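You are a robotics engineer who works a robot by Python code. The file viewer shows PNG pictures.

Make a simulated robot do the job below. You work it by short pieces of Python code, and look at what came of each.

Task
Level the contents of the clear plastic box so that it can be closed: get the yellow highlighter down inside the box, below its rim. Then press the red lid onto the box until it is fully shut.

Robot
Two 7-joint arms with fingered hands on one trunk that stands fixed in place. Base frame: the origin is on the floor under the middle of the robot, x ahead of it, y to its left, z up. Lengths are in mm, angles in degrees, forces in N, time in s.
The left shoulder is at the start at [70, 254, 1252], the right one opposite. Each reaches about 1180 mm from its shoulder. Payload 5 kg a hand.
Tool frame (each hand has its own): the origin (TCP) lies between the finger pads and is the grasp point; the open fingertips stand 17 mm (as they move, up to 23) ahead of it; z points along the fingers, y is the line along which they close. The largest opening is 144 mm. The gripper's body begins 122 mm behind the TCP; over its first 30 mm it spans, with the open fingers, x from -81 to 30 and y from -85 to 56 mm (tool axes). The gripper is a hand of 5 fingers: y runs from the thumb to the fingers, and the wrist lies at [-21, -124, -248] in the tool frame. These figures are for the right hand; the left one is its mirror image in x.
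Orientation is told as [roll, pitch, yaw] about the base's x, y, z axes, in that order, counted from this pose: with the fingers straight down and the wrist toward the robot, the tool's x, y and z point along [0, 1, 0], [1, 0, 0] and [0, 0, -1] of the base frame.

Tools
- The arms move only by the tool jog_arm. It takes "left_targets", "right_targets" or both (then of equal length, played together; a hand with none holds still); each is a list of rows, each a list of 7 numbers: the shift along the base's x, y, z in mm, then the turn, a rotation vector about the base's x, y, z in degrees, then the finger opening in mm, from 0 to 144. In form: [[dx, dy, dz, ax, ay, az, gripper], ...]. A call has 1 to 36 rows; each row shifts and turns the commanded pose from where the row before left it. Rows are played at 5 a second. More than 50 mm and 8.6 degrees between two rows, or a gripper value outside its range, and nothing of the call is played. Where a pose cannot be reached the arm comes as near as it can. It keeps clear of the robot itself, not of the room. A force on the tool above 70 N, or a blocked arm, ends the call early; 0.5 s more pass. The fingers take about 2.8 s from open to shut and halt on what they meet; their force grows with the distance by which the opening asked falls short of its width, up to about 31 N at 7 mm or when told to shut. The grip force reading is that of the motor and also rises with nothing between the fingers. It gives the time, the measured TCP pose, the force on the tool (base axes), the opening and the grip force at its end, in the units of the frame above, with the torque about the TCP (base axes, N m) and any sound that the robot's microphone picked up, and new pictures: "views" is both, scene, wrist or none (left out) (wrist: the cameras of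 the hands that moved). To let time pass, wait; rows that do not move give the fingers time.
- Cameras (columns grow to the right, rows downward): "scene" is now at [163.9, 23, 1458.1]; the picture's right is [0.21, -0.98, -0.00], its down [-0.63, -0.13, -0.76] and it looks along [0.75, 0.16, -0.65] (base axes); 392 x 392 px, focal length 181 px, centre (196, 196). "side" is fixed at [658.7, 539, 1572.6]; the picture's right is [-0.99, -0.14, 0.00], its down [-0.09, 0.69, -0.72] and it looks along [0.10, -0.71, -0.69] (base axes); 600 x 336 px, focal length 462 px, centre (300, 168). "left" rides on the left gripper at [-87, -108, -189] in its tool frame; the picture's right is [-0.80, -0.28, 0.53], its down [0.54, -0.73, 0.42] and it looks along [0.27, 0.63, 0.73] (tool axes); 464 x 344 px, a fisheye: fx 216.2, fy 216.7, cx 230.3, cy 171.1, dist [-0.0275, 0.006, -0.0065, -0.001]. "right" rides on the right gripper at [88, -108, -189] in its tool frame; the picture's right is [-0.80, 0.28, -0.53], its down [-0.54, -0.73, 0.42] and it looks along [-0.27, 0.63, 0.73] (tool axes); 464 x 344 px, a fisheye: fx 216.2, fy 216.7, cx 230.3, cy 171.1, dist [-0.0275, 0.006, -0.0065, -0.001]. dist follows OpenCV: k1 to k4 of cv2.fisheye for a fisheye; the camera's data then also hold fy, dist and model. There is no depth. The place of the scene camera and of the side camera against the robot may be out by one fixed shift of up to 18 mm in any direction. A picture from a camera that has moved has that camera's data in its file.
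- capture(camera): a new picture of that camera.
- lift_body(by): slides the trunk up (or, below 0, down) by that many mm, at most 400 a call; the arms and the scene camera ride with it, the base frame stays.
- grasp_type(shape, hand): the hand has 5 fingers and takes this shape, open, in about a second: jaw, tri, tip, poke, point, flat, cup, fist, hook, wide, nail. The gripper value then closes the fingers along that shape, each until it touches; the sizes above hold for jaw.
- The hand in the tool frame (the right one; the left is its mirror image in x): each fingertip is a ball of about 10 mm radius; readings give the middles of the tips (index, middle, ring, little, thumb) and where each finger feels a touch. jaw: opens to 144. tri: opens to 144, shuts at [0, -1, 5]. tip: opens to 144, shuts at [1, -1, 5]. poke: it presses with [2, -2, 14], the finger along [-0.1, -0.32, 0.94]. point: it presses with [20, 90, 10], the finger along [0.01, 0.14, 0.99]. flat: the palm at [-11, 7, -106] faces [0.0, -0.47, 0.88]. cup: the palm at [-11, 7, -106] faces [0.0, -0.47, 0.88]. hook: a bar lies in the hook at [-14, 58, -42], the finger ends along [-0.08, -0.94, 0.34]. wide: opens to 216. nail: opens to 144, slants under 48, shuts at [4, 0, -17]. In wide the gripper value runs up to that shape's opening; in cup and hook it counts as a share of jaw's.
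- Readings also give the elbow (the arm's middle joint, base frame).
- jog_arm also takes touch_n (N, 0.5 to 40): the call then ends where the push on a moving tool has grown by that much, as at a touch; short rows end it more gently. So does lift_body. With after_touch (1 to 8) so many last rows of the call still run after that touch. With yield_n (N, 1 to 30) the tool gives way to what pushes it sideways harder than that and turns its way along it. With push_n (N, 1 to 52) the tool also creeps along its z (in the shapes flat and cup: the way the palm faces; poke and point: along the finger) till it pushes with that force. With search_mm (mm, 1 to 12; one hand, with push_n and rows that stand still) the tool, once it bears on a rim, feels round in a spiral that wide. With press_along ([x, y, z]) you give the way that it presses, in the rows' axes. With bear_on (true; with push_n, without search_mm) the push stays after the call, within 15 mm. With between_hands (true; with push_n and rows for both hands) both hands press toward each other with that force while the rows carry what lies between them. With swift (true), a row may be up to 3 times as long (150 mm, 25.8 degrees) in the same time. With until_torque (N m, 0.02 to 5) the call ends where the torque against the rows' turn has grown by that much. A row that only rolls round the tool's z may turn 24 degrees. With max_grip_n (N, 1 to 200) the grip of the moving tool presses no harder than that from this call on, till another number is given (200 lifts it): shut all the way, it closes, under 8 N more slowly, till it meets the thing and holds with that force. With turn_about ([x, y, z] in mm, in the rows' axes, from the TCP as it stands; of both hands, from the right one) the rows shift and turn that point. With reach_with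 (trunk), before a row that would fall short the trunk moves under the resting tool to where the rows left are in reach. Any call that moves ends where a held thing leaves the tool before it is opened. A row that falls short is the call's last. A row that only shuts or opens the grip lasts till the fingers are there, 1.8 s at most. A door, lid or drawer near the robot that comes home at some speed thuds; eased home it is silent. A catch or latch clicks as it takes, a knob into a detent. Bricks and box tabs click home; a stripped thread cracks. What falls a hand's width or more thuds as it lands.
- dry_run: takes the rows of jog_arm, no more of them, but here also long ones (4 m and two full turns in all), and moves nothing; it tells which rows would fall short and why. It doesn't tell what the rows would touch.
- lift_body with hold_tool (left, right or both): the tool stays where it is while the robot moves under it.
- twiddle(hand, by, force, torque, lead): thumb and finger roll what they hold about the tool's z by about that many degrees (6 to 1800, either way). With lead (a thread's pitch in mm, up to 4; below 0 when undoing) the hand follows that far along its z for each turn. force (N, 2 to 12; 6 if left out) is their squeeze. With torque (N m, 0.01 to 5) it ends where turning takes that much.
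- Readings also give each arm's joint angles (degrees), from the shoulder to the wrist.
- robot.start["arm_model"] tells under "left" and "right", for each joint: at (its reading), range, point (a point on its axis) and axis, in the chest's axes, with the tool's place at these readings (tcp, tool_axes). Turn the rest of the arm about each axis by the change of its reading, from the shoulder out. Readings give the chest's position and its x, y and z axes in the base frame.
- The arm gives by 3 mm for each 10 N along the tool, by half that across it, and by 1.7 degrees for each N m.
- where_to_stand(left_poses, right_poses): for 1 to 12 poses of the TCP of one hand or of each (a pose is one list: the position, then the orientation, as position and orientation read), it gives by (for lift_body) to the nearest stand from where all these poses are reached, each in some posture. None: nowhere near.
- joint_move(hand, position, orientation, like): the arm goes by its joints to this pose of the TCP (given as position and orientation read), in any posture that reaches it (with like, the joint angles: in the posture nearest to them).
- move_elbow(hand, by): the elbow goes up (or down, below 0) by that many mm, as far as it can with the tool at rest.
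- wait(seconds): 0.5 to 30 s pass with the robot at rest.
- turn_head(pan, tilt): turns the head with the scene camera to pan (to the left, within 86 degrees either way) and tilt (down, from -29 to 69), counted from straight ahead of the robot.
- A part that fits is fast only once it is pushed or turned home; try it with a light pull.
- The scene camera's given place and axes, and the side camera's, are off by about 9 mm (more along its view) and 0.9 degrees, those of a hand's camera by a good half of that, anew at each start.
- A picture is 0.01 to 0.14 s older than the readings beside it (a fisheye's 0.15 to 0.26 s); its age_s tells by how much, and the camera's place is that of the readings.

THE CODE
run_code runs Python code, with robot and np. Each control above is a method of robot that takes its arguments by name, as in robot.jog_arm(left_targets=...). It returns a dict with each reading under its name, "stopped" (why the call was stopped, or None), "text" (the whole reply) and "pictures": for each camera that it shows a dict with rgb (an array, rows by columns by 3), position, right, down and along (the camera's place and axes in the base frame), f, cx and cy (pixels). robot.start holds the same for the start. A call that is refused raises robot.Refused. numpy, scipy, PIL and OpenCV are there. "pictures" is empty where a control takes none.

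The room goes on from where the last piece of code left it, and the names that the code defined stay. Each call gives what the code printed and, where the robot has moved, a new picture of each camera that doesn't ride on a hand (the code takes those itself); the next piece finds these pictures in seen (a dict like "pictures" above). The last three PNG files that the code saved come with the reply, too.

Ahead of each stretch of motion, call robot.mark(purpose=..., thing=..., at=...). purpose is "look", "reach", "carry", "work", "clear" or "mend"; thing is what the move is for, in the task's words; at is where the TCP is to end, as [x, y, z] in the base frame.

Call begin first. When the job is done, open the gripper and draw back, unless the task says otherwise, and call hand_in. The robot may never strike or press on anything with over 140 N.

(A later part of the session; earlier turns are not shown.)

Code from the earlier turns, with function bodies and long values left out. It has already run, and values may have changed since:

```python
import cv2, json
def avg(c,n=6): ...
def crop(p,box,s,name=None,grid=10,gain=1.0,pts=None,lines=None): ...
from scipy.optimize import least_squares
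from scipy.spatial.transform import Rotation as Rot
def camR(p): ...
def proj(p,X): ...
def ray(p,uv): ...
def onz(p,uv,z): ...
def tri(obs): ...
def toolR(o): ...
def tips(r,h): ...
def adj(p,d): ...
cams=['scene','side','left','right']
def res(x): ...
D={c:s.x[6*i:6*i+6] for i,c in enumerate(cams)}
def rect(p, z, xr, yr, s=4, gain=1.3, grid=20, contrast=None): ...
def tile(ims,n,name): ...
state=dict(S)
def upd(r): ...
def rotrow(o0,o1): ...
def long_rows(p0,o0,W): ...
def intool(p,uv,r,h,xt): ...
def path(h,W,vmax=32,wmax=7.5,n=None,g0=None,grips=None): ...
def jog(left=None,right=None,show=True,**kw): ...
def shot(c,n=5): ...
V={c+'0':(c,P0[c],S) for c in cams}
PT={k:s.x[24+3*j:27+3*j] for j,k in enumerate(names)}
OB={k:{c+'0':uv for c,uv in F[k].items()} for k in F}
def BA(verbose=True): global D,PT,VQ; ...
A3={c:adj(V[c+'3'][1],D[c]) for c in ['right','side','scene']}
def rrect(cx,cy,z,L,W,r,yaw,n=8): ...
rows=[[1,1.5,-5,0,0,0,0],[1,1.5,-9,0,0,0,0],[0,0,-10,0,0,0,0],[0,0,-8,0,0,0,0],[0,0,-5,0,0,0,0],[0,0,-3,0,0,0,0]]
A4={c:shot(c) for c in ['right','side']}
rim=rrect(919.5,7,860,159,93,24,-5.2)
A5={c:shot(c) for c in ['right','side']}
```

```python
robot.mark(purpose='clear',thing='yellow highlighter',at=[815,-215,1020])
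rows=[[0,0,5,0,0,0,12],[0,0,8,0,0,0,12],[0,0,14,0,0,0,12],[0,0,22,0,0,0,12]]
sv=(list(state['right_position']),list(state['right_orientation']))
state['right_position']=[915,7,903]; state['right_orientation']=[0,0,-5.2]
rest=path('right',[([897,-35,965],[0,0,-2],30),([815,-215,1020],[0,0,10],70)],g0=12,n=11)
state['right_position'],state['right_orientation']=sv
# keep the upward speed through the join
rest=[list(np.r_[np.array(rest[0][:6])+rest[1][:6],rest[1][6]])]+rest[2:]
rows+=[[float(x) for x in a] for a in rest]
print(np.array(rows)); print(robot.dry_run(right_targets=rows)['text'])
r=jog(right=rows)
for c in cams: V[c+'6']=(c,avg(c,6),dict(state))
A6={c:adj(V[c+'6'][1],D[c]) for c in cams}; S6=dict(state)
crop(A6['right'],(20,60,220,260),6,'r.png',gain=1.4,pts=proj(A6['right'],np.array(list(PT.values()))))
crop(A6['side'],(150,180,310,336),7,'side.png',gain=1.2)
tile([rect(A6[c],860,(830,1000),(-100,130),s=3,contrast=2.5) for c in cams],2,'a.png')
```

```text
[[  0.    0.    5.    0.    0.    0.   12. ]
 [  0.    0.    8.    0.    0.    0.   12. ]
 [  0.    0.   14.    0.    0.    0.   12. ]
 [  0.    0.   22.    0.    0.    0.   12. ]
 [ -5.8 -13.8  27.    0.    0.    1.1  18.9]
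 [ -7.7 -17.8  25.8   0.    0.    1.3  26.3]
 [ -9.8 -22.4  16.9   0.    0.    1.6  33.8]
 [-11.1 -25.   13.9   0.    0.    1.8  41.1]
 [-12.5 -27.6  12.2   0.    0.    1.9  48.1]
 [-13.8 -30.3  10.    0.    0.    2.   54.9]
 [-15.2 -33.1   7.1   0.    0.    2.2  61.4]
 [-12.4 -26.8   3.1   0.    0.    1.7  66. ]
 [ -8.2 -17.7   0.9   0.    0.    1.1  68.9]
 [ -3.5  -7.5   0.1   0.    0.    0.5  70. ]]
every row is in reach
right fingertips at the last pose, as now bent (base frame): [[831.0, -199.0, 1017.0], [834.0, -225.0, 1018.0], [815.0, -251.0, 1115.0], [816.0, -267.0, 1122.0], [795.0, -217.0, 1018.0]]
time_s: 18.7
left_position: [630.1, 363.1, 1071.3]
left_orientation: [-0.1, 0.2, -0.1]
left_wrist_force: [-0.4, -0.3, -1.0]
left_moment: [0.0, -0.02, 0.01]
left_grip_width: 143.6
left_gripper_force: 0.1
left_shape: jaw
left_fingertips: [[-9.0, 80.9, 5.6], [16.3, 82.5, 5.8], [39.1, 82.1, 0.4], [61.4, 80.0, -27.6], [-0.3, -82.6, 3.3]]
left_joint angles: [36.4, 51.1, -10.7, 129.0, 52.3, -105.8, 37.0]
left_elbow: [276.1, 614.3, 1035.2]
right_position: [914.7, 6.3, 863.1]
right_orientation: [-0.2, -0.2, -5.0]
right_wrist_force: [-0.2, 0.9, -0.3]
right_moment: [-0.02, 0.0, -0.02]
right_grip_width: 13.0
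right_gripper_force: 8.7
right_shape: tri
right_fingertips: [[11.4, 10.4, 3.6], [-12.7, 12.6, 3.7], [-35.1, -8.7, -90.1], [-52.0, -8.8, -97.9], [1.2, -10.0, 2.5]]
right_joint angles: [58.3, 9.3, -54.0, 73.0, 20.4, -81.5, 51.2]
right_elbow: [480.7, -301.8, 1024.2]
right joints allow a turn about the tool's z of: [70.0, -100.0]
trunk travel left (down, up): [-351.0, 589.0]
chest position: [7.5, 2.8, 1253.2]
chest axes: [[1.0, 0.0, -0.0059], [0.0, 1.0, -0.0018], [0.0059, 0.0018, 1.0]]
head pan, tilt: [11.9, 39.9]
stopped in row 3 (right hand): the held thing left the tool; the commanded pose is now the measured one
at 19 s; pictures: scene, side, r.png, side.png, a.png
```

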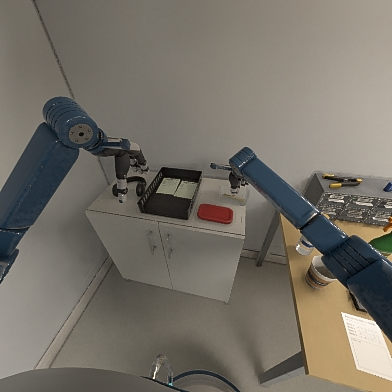

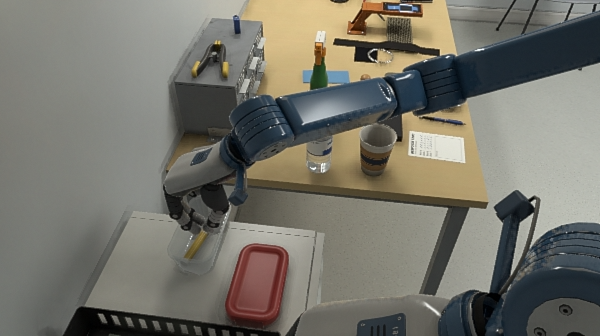

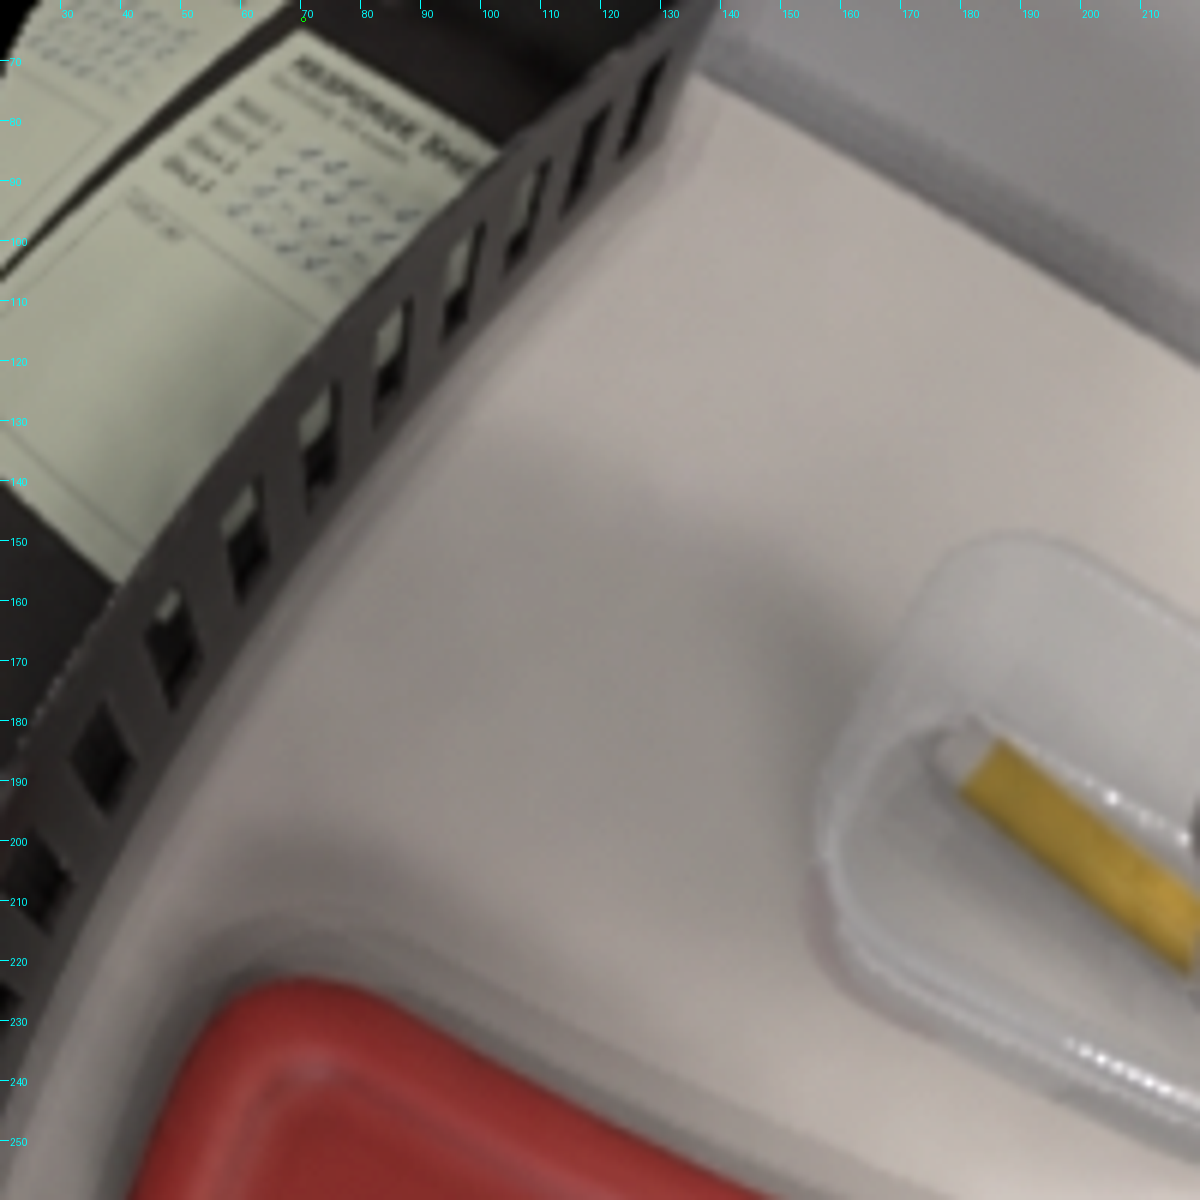

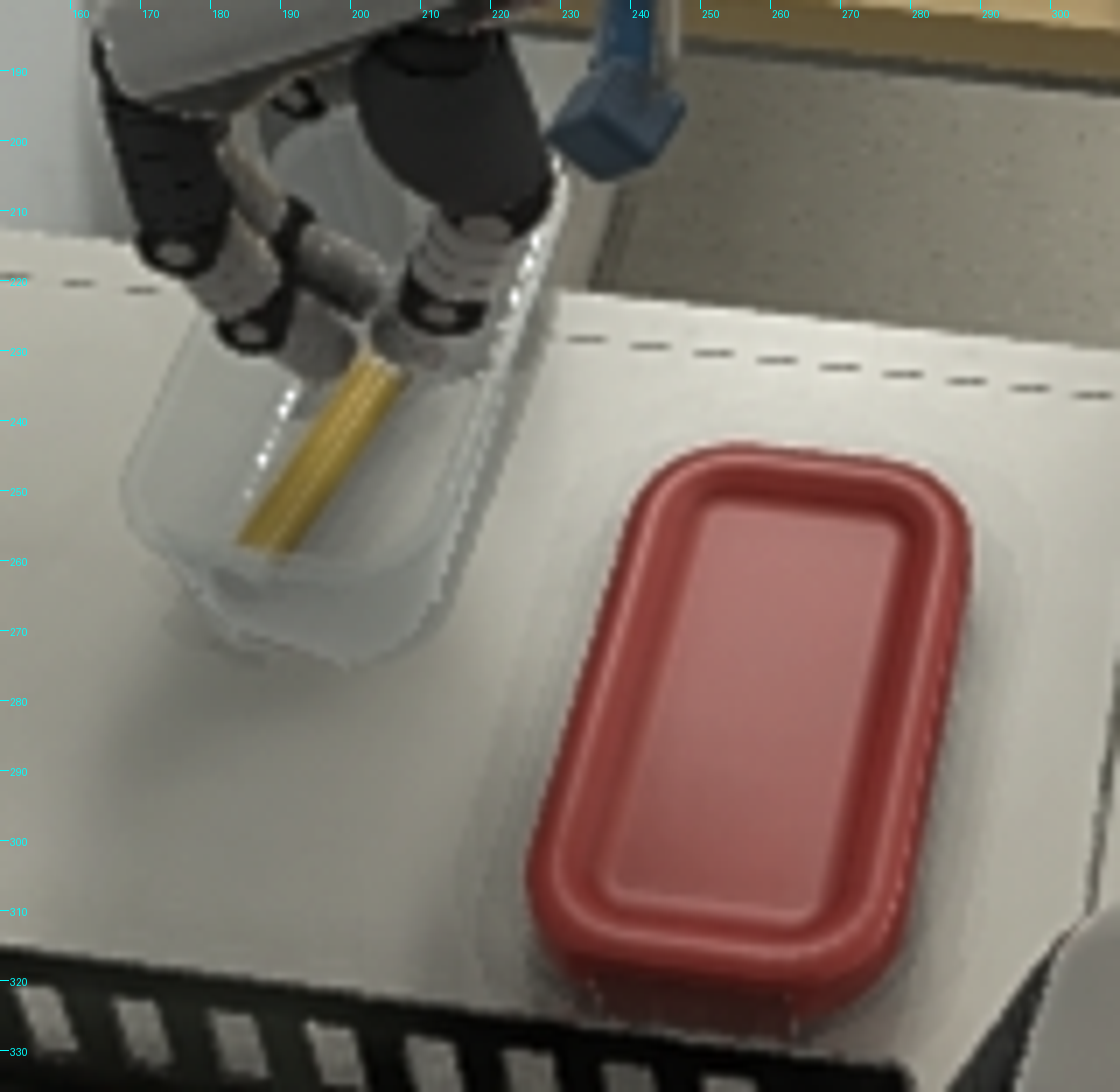

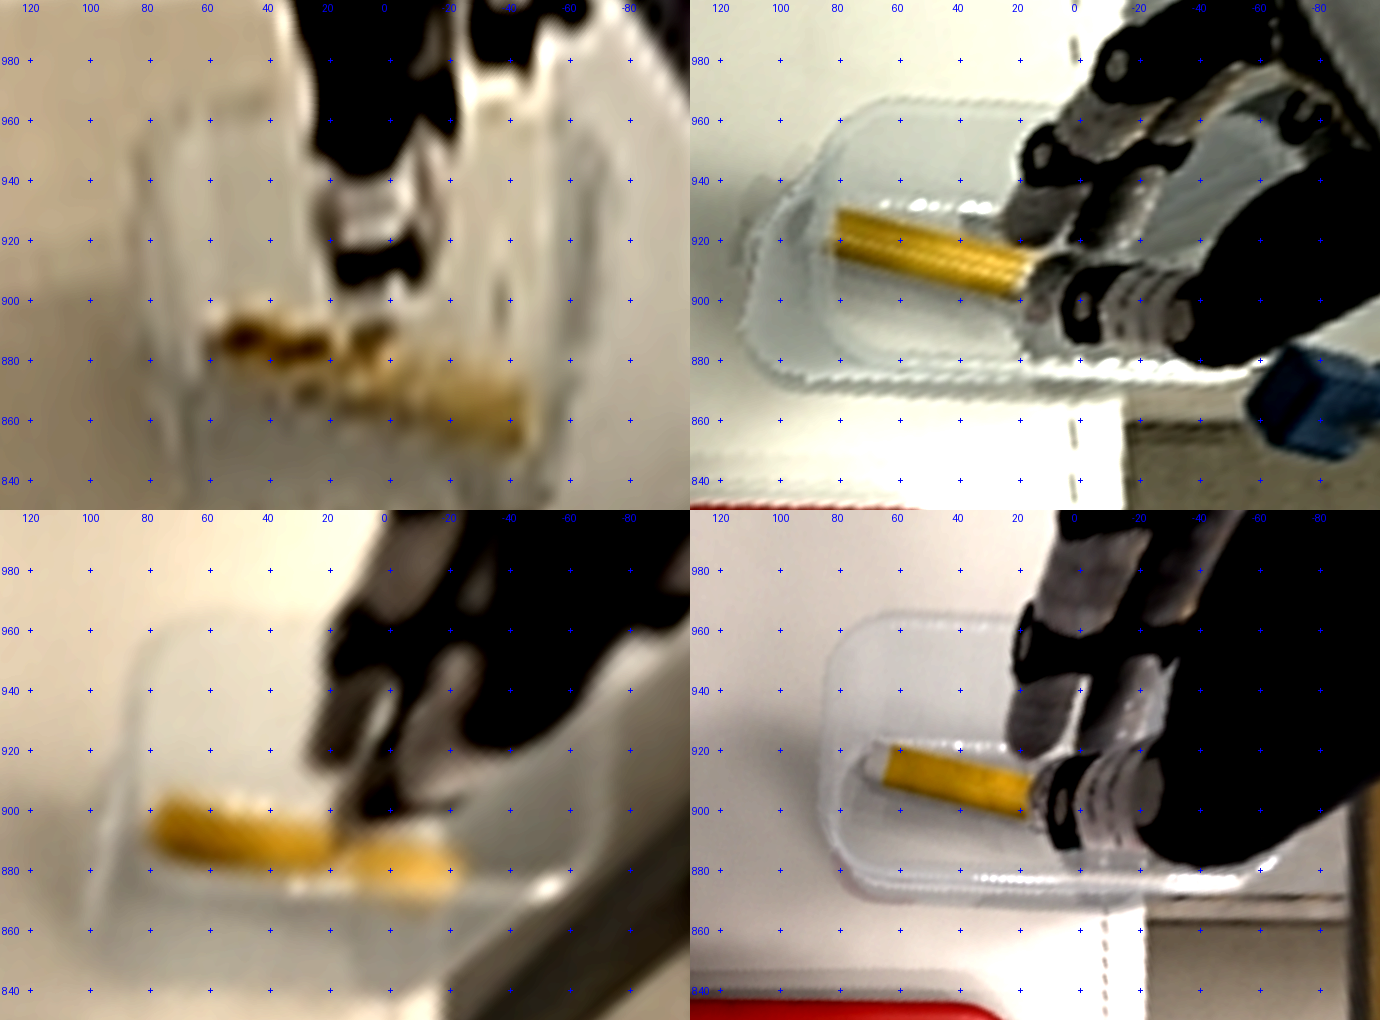

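```python
for c in cams: V.pop(c+'6')
robot.mark(purpose='clear',thing='yellow highlighter',at=[815,-215,1020])
rows=path('right',[([914.5,6,903],[0,0,-5],13),([897,-35,965],[0,0,-2],30),([815,-215,1020],[0,0,10],70)],g0=12,n=13)
r=jog(right=rows)
for c in cams: V[c+'6']=(c,avg(c,6),dict(state))
A6={c:adj(V[c+'6'][1],D[c]) for c in cams}; S6=dict(state)
crop(A6['right'],(20,60,220,260),6,'r.png',gain=1.4,pts=proj(A6['right'],np.array(list(PT.values()))))
crop(A6['side'],(150,180,310,336),7,'side.png',gain=1.2)
tile([rect(A6[c],860,(830,1000),(-100,130),s=3,contrast=2.5) for c in cams],2,'a.png')
```

```text
time_s: 22.6
left_position: [629.9, 362.8, 1071.4]
left_orientation: [-0.1, 0.2, -0.1]
left_wrist_force: [0.4, 0.3, -0.7]
left_moment: [0.01, 0.02, -0.03]
left_grip_width: 143.6
left_gripper_force: 0.0
left_shape: jaw
left_fingertips: [[-9.0, 80.9, 5.6], [16.3, 82.5, 5.8], [39.1, 82.1, 0.4], [61.4, 80.0, -27.6], [-0.3, -82.6, 3.3]]
left_joint angles: [36.3, 51.2, -10.5, 128.8, 52.4, -105.6, 36.9]
left_elbow: [275.3, 614.0, 1033.6]
right_position: [814.8, -215.1, 1020.0]
right_orientation: [0.0, -0.1, 10.0]
right_wrist_force: [0.3, 0.5, -0.8]
right_moment: [-0.01, 0.02, 0.02]
right_grip_width: 67.2
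right_gripper_force: 0.0
right_shape: tri
right_fingertips: [[12.1, 45.1, 6.7], [-11.8, 45.1, 6.6], [-34.7, -10.7, -78.6], [-51.3, -11.7, -87.3], [-0.8, -46.6, 3.9]]
right_joint angles: [56.1, 36.0, -39.0, 102.5, 44.4, -90.3, 31.0]
right_elbow: [410.0, -509.3, 1057.2]
right joints allow a turn about the tool's z of: [160.0, -190.0]
trunk travel left (down, up): [-351.0, 589.0]
chest position: [6.6, 1.2, 1252.6]
chest axes: [[1.0, 0.0, -0.0054], [0.0, 1.0, -0.0006], [0.0054, 0.0006, 1.0]]
head pan, tilt: [11.9, 39.9]
at 23 s; pictures: scene, side, r.png, side.png, a.png
```

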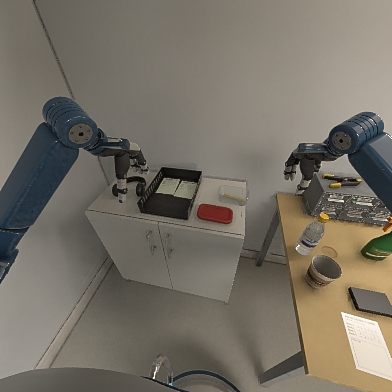

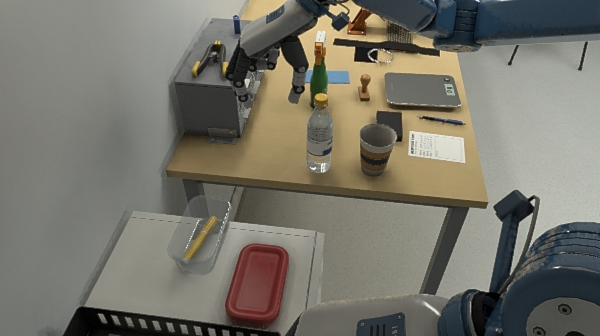

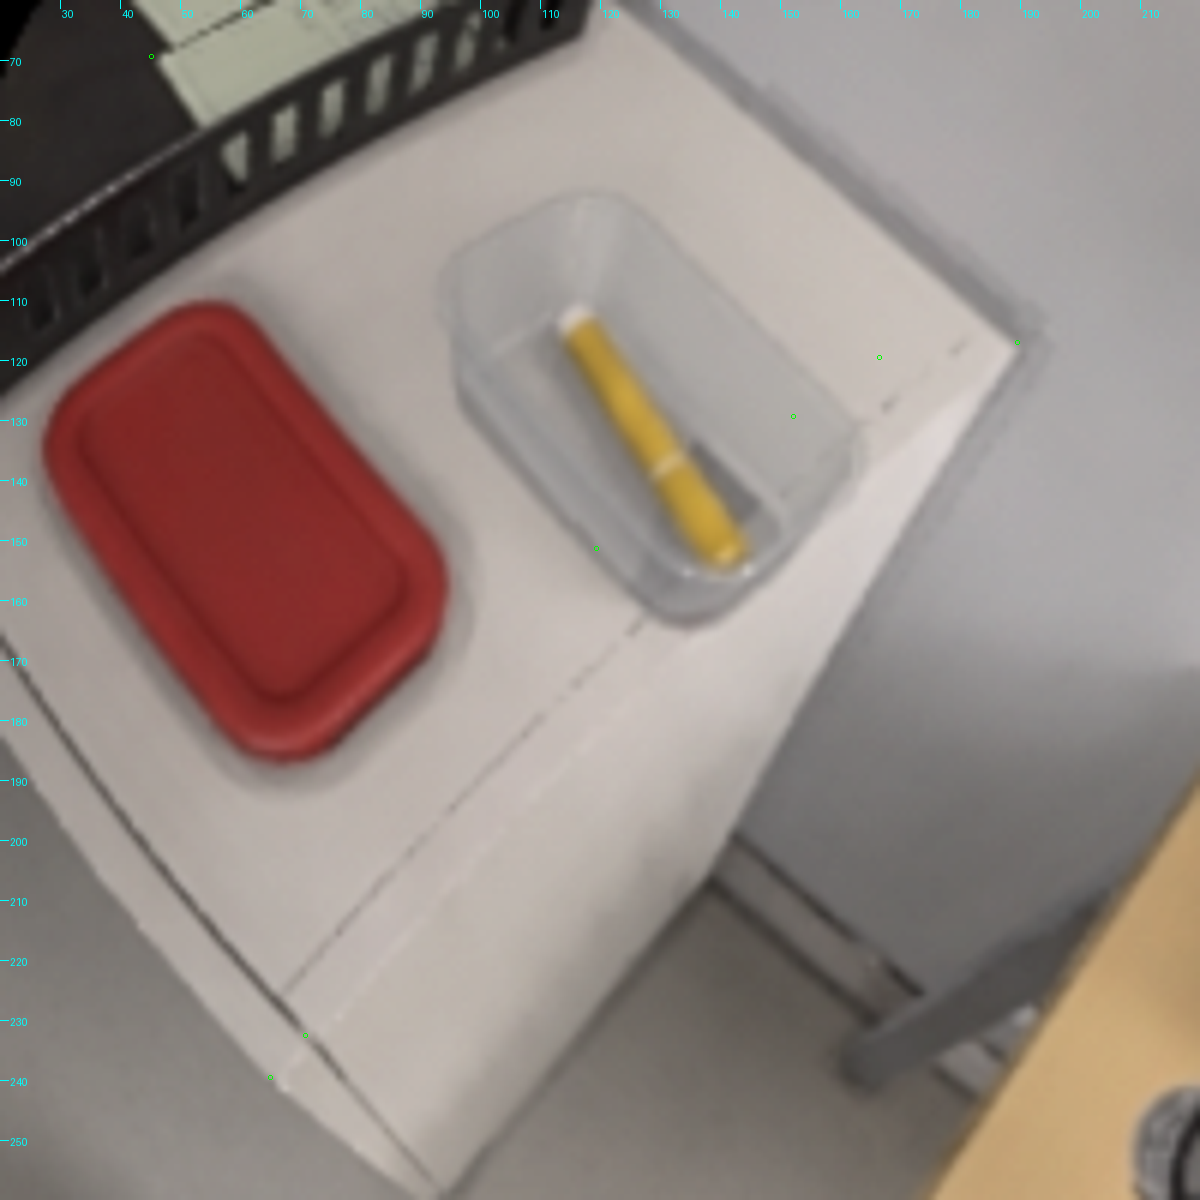

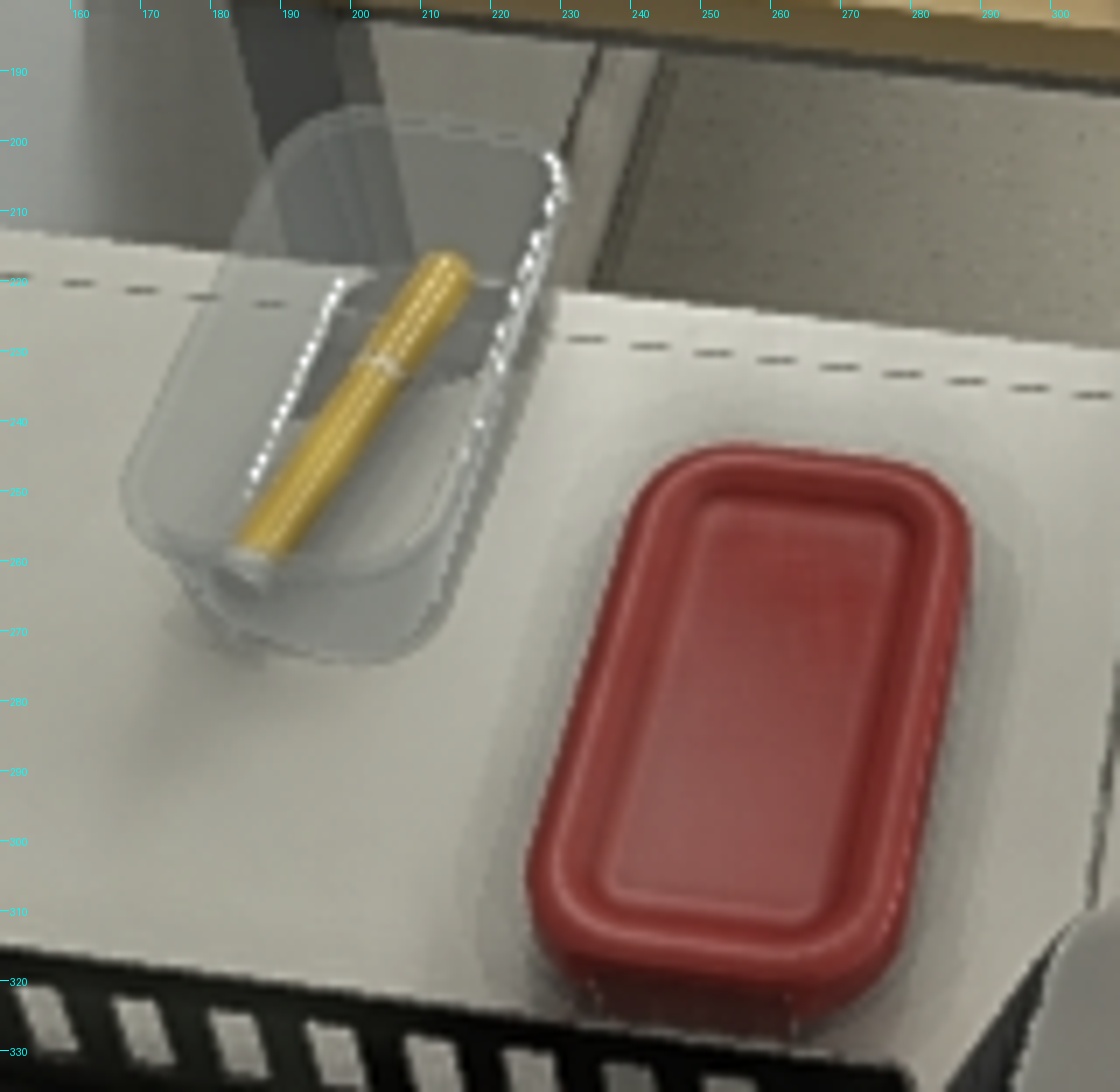

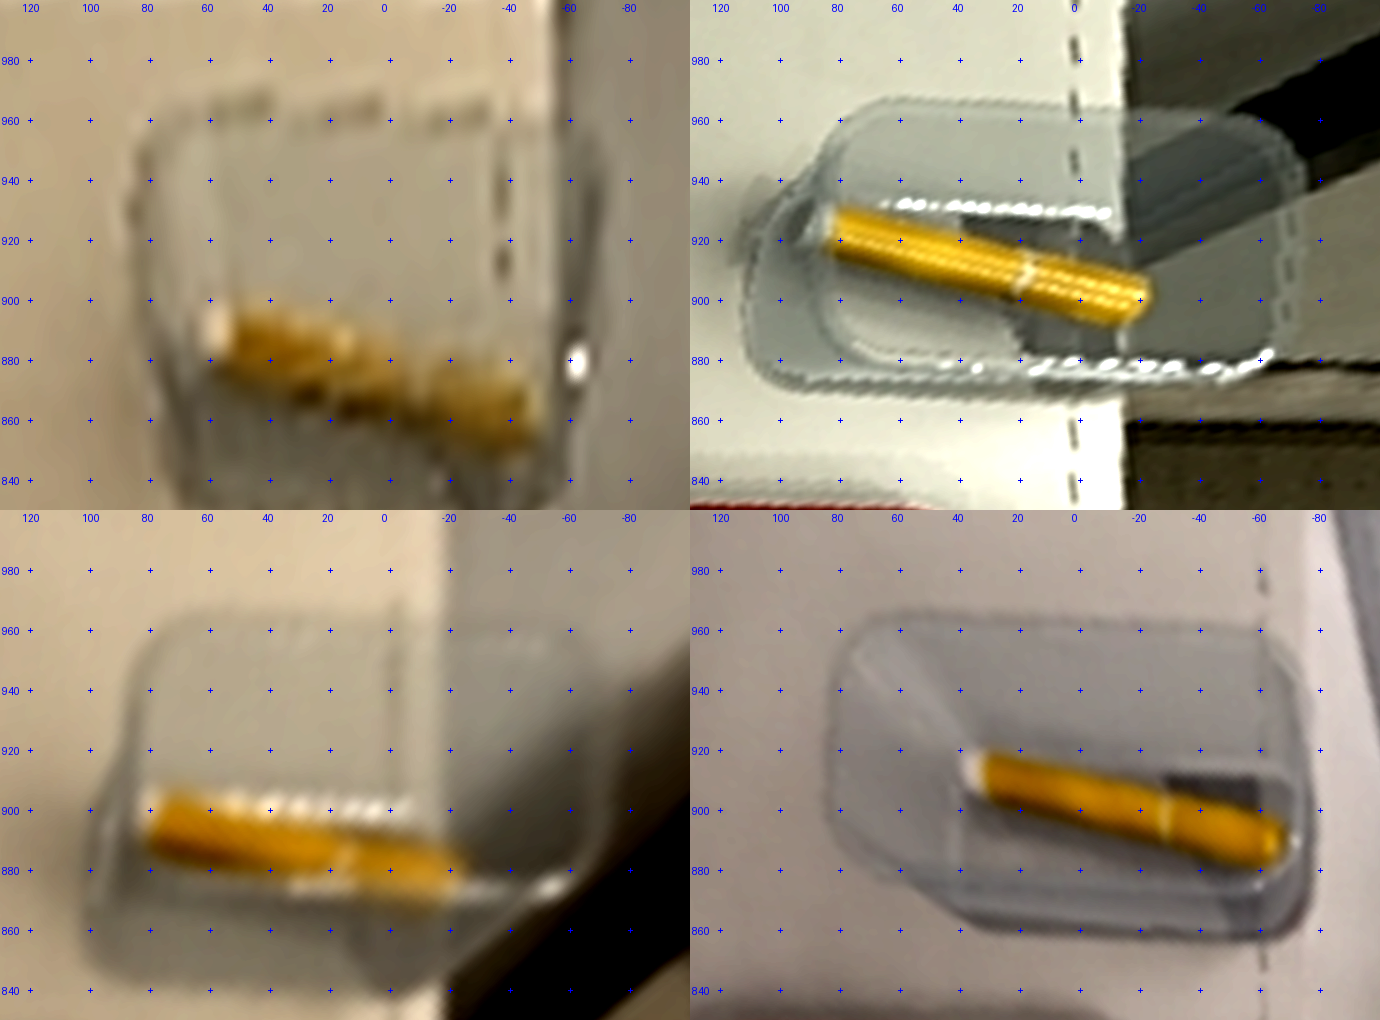

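```python
def sub(p,box,s,gain=1.8,gam=0.75):
    q=dict(p); q['rgb']=(255*(p['rgb']/255.)**gam).astype(np.uint8); return crop(q,box,s,gain=1.15)
sub(VQ['right1'],(100,85,200,195),10).save('r1.png')
sub(A6['side'],(215,235,300,336),11).save('side.png')
a=sub(A6['right'],(20,100,110,195),8); b=sub(A6['left'],(315,85,405,180),8)
tile([a,b],2,'a.png')
```

```text
at 23 s; pictures: r1.png, side.png, a.png
```

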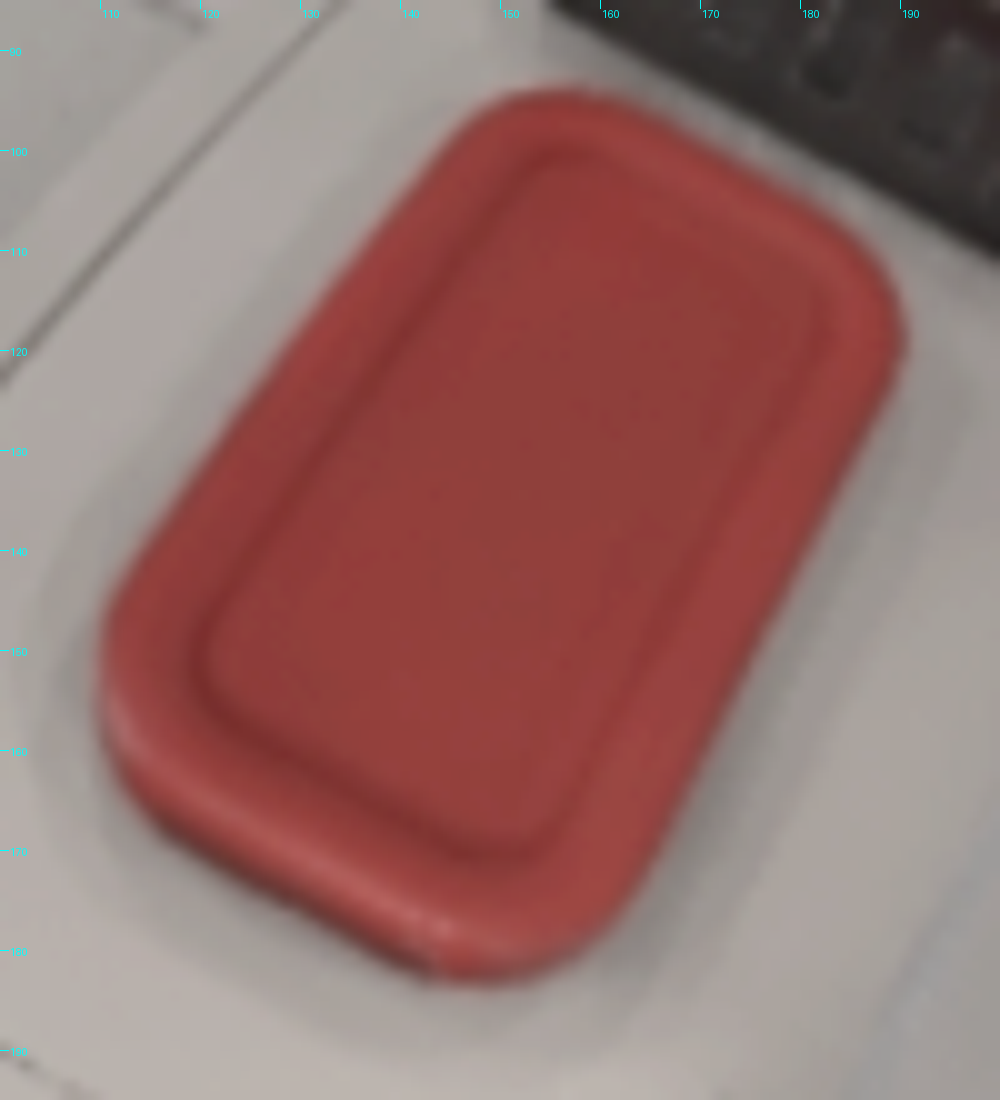

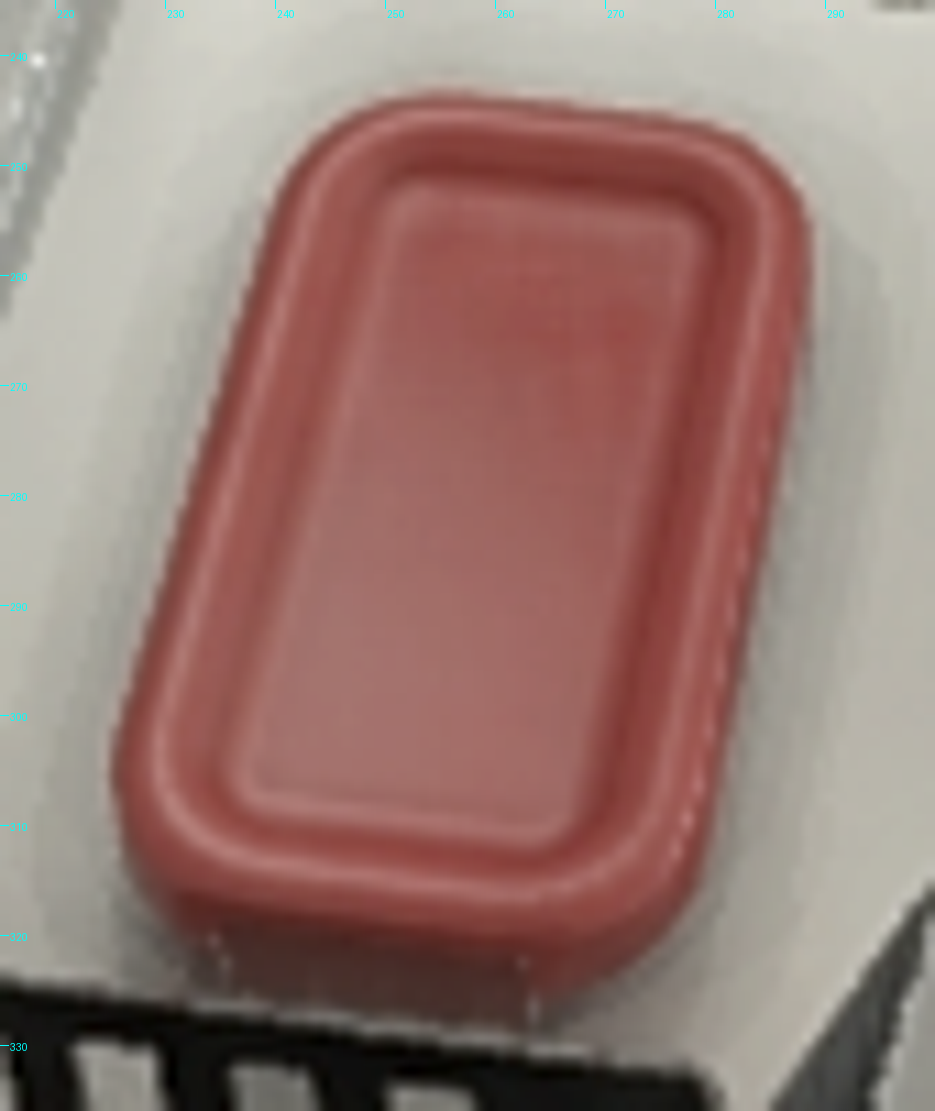

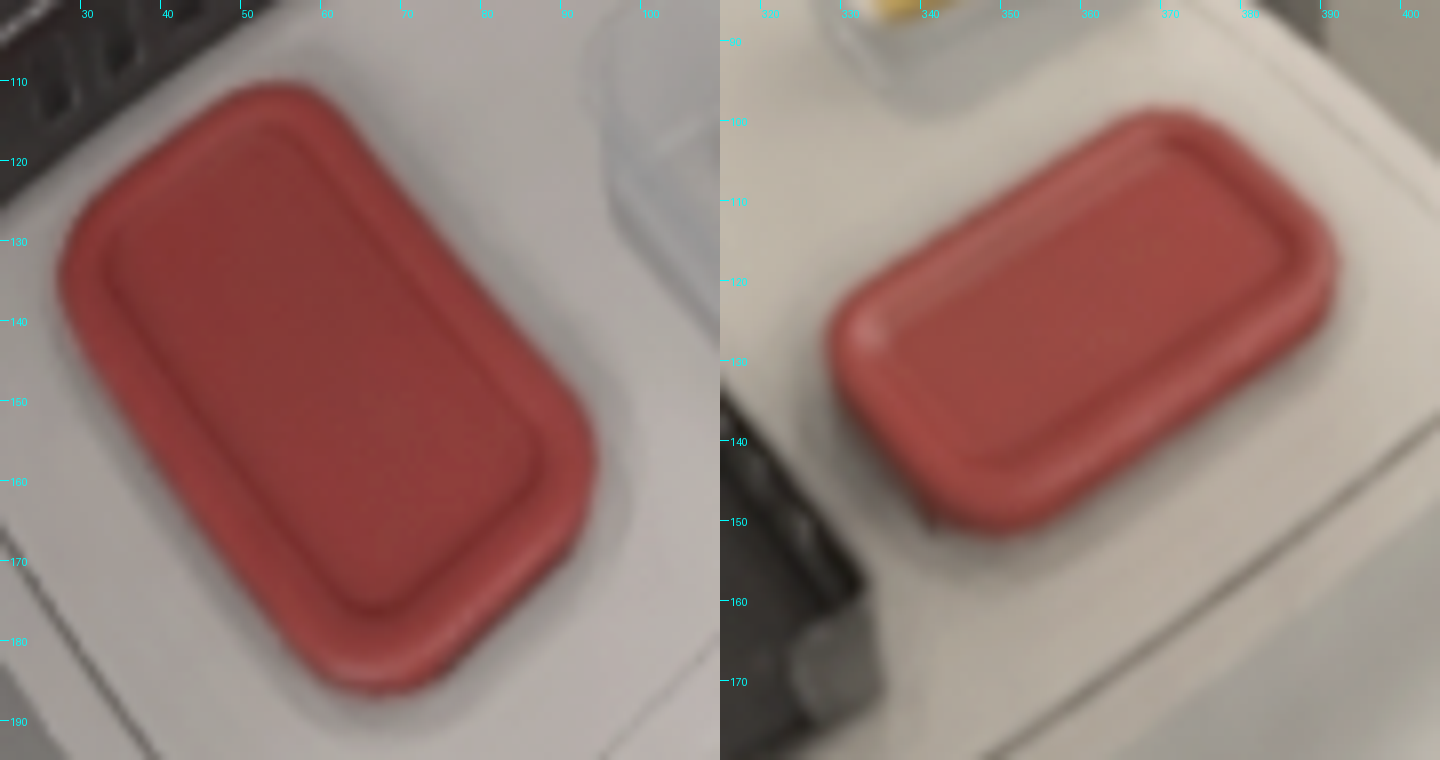

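```python
from scipy import ndimage as ndi
for k,uv in {'cab_far':(189.3,117.7),'p2NL':(46,69.5)}.items(): OB[k]['right6']=uv
for v in ['right3','side3','scene3']: pass
BA(False)
def redcontour(p,seed,thr=0.5,up=4):
    im=cv2.resize(p['rgb'].astype(np.float32),None,fx=up,fy=up,interpolation=cv2.INTER_CUBIC)
    s_=im[...,0]-0.5*(im[...,1]+im[...,2])
    g=im[...,1]
    m=s_>28
    lab,n=ndi.label(m); l=lab[int(seed[1]*up),int(seed[0]*up)]; m=ndi.binary_fill_holes(lab==l)
    inner=np.median(s_[ndi.binary_erosion(m,iterations=2*up)&~ndi.binary_erosion(m,iterations=3*up)])
    outer=np.median(s_[ndi.binary_dilation(m,iterations=4*up)&~ndi.binary_dilation(m,iterations=3*up)])
    m=s_>outer+thr*(inner-outer); lab,n=ndi.label(m); l=lab[int(seed[1]*up),int(seed[0]*up)]; m=ndi.binary_fill_holes(lab==l)
    c=max(cv2.findContours(m.astype(np.uint8),cv2.RETR_EXTERNAL,cv2.CHAIN_APPROX_NONE)[0],key=len)[:,0,:]
    return (c+0.5)/up
def lidpts(pose,shape):
    L,W,r,h,ins=shape
    Pn=np.r_[rrect(0,0,0,L-2*ins,W-2*ins,r-ins,0,10),rrect(0,0,-ins*0.3,L-ins*.6,W-ins*.6,r-ins*.3,0,10),rrect(0,0,-ins,L,W,r,0,10),rrect(0,0,-h,L,W,r,0,10)]
    return Rot.from_euler('xyz',pose[3:6],degrees=True).apply(Pn)+pose[:3]
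def virt(p,X0):
    a=X0-p['position'];a/=np.linalg.norm(a); u=np.cross(a,[0,0,1.]);u/=np.linalg.norm(u); return np.array([u,np.cross(a,u),a])
DIRS=np.c_[np.cos(np.arange(72)*np.pi/36),np.sin(np.arange(72)*np.pi/36)]
def silobs(p,c,X0):
    M=virt(p,X0); d=np.array([ray(p,uv) for uv in c[::2]])@M.T
    return p,M,(d[:,:2]/d[:,2:]@DIRS.T).max(0)
def silres(o,Pw):
    p,M,sup=o; d=(Pw-p['position'])@M.T
    return ((d[:,:2]/d[:,2:]@DIRS.T).max(0)-sup)*p['f']
X0=np.array([793,84,815.])
vs=['right0','right1','right6','side6','left0','scene0']
C={v:redcontour(VQ[v],proj(VQ[v],X0)[0]) for v in vs}
O=[silobs(VQ[v],C[v],X0) for v in vs]
def f(x): 
    Pw=lidpts(x[:6],x[6:]); return np.concatenate([silres(o,Pw) for o in O]+[[(x[10]-3)/1]])
sl=least_squares(f,[793,84,818,0,0,-2,164,100,24,10,3],loss='soft_l1',f_scale=0.4)
print(sl.x.round(2).tolist(),[float(np.std(silres(o,lidpts(sl.x[:6],sl.x[6:]))).round(2)) for o in O])
ims=[]
for v in vs:
    c=proj(VQ[v],X0)[0].astype(int); Pw=lidpts(sl.x[:6],sl.x[6:]); n=len(Pw)//4
    ims.append(crop(VQ[v],(c[0]-55,c[1]-55,c[0]+55,c[1]+55),5,gain=1.4,lines=[(proj(VQ[v],Pw[2*n:3*n]),(0,255,0)),(proj(VQ[v],Pw[3*n:]),(255,255,0))]))
tile(ims,3,'a.png')
```

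```text
scene [-6.86, 3.26, 19.62, -0.0, 0.86, -0.2]
side [5.28, 8.74, 1.18, 0.06, -0.13, -0.14]
left [1.43, -2.99, 9.93, 0.59, 0.0, 0.05]
right [-2.42, 5.76, 4.14, 0.06, 0.38, -0.35]
[792.5, 81.65, 820.22, 3.63, -0.61, 0.08, 166.25, 95.68, 28.6, 12.28, -0.4] [0.12, 0.46, 0.56, 0.33, 0.22, 0.22]
at 23 s; pictures: a.png
```

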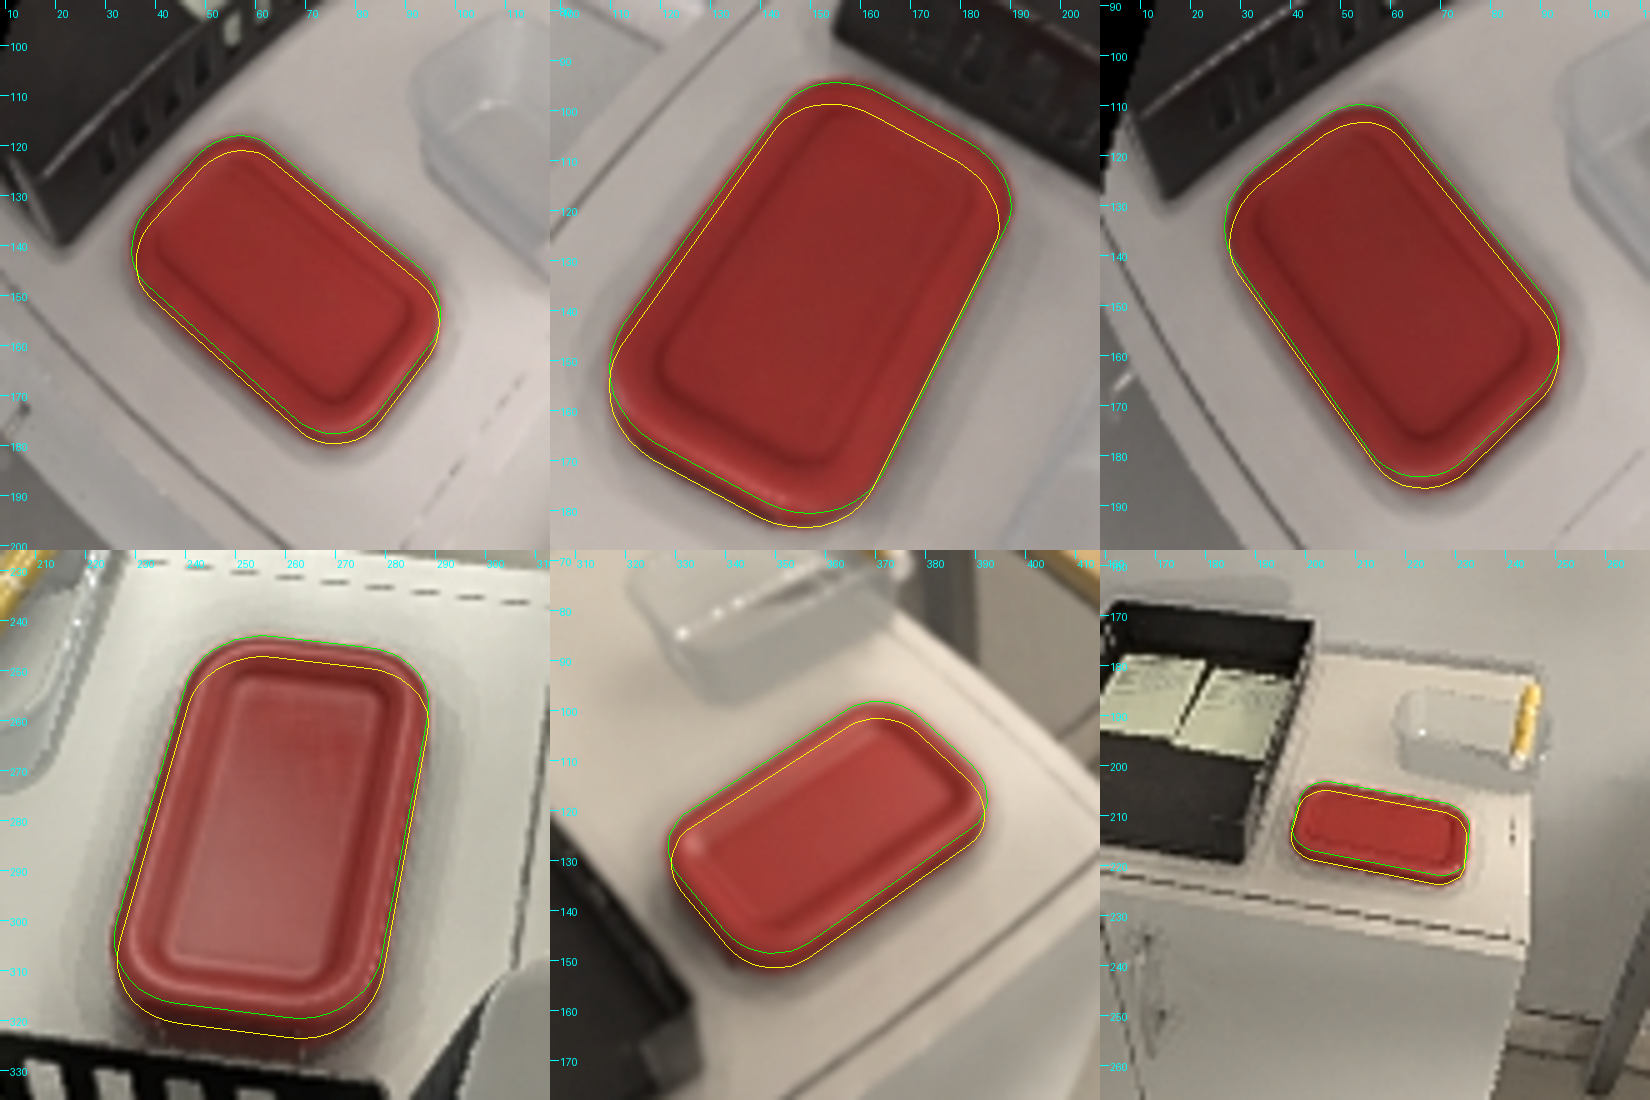

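```python
robot.mark(purpose='reach',thing='red lid',at=[792,80,872])
r=upd(robot.grasp_type(shape='tri',hand='left'))
rows=path('left',[([765,135,965],[2.5,0,0],122),([792,78.5,872],[3.5,0,0],114)],g0=144)
print(len(rows),robot.dry_run(left_targets=rows)['text'])
r=jog(left=rows)
for c in cams: V[c+'7']=(c,avg(c,6),dict(state))
A7={c:adj(V[c+'7'][1],D[c]) for c in cams}; S7=dict(state)
Pw=lidpts(sl.x[:6],sl.x[6:]); n=len(Pw)//4
rim=rrect(918,5,860,160,93,26,-2.5)
crop(A7['left'],(120,30,400,300),5,'l.png',gain=1.4,pts=proj(A7['left'],np.r_[tips(state,'left'),list(PT.values())]),lines=[(proj(A7['left'],Pw[2*n:3*n]),(0,255,0)),(proj(A7['left'],rim),(0,255,0))])
crop(A7['right'],(20,60,220,260),5,'r.png',gain=1.4,pts=proj(A7['right'],tips(state,'left')))
```

```text
17 every row is in reach
left fingertips at the last pose, as now bent (base frame): [[871.0, 66.0, 867.0], [872.0, 91.0, 868.0], [780.0, 109.0, 950.0], [777.0, 125.0, 957.0], [707.0, 78.0, 870.0]]
time_s: 28.3
left_position: [790.5, 78.5, 873.1]
left_orientation: [3.5, -0.2, 0.0]
left_wrist_force: [0.1, 0.4, 0.3]
left_moment: [-0.02, 0.02, 0.01]
left_grip_width: 114.5
left_gripper_force: 0.1
left_shape: tri
left_fingertips: [[-11.2, 67.4, 5.5], [13.2, 68.2, 5.5], [35.4, -10.2, -78.0], [51.7, -12.2, -87.7], [0.1, -69.0, 3.9]]
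left_joint angles: [49.3, 23.6, -51.9, 101.3, 22.0, -92.1, 49.7]
left_elbow: [418.2, 416.6, 982.9]
right_position: [814.0, -215.2, 1020.7]
right_orientation: [0.1, -0.1, 10.0]
right_wrist_force: [1.2, -0.1, 0.0]
right_moment: [-0.01, 0.03, 0.02]
right_grip_width: 67.2
right_gripper_force: 0.1
right_shape: tri
right_fingertips: [[12.1, 45.1, 6.7], [-11.8, 45.1, 6.6], [-34.7, -10.7, -78.6], [-51.3, -11.7, -87.3], [-0.8, -46.6, 3.9]]
right_joint angles: [56.1, 36.1, -39.0, 102.7, 44.4, -90.3, 31.1]
right_elbow: [410.0, -509.3, 1057.2]
left joints allow a turn about the tool's z of: [210.0, -40.0]
trunk travel left (down, up): [-351.0, 589.0]
chest position: [7.7, -1.7, 1253.1]
chest axes: [[1.0, 0.0, -0.0062], [0.0, 1.0, 0.0007], [0.0062, -0.0007, 1.0]]
head pan, tilt: [11.9, 39.9]
at 28 s; pictures: scene, side, l.png, r.png
```

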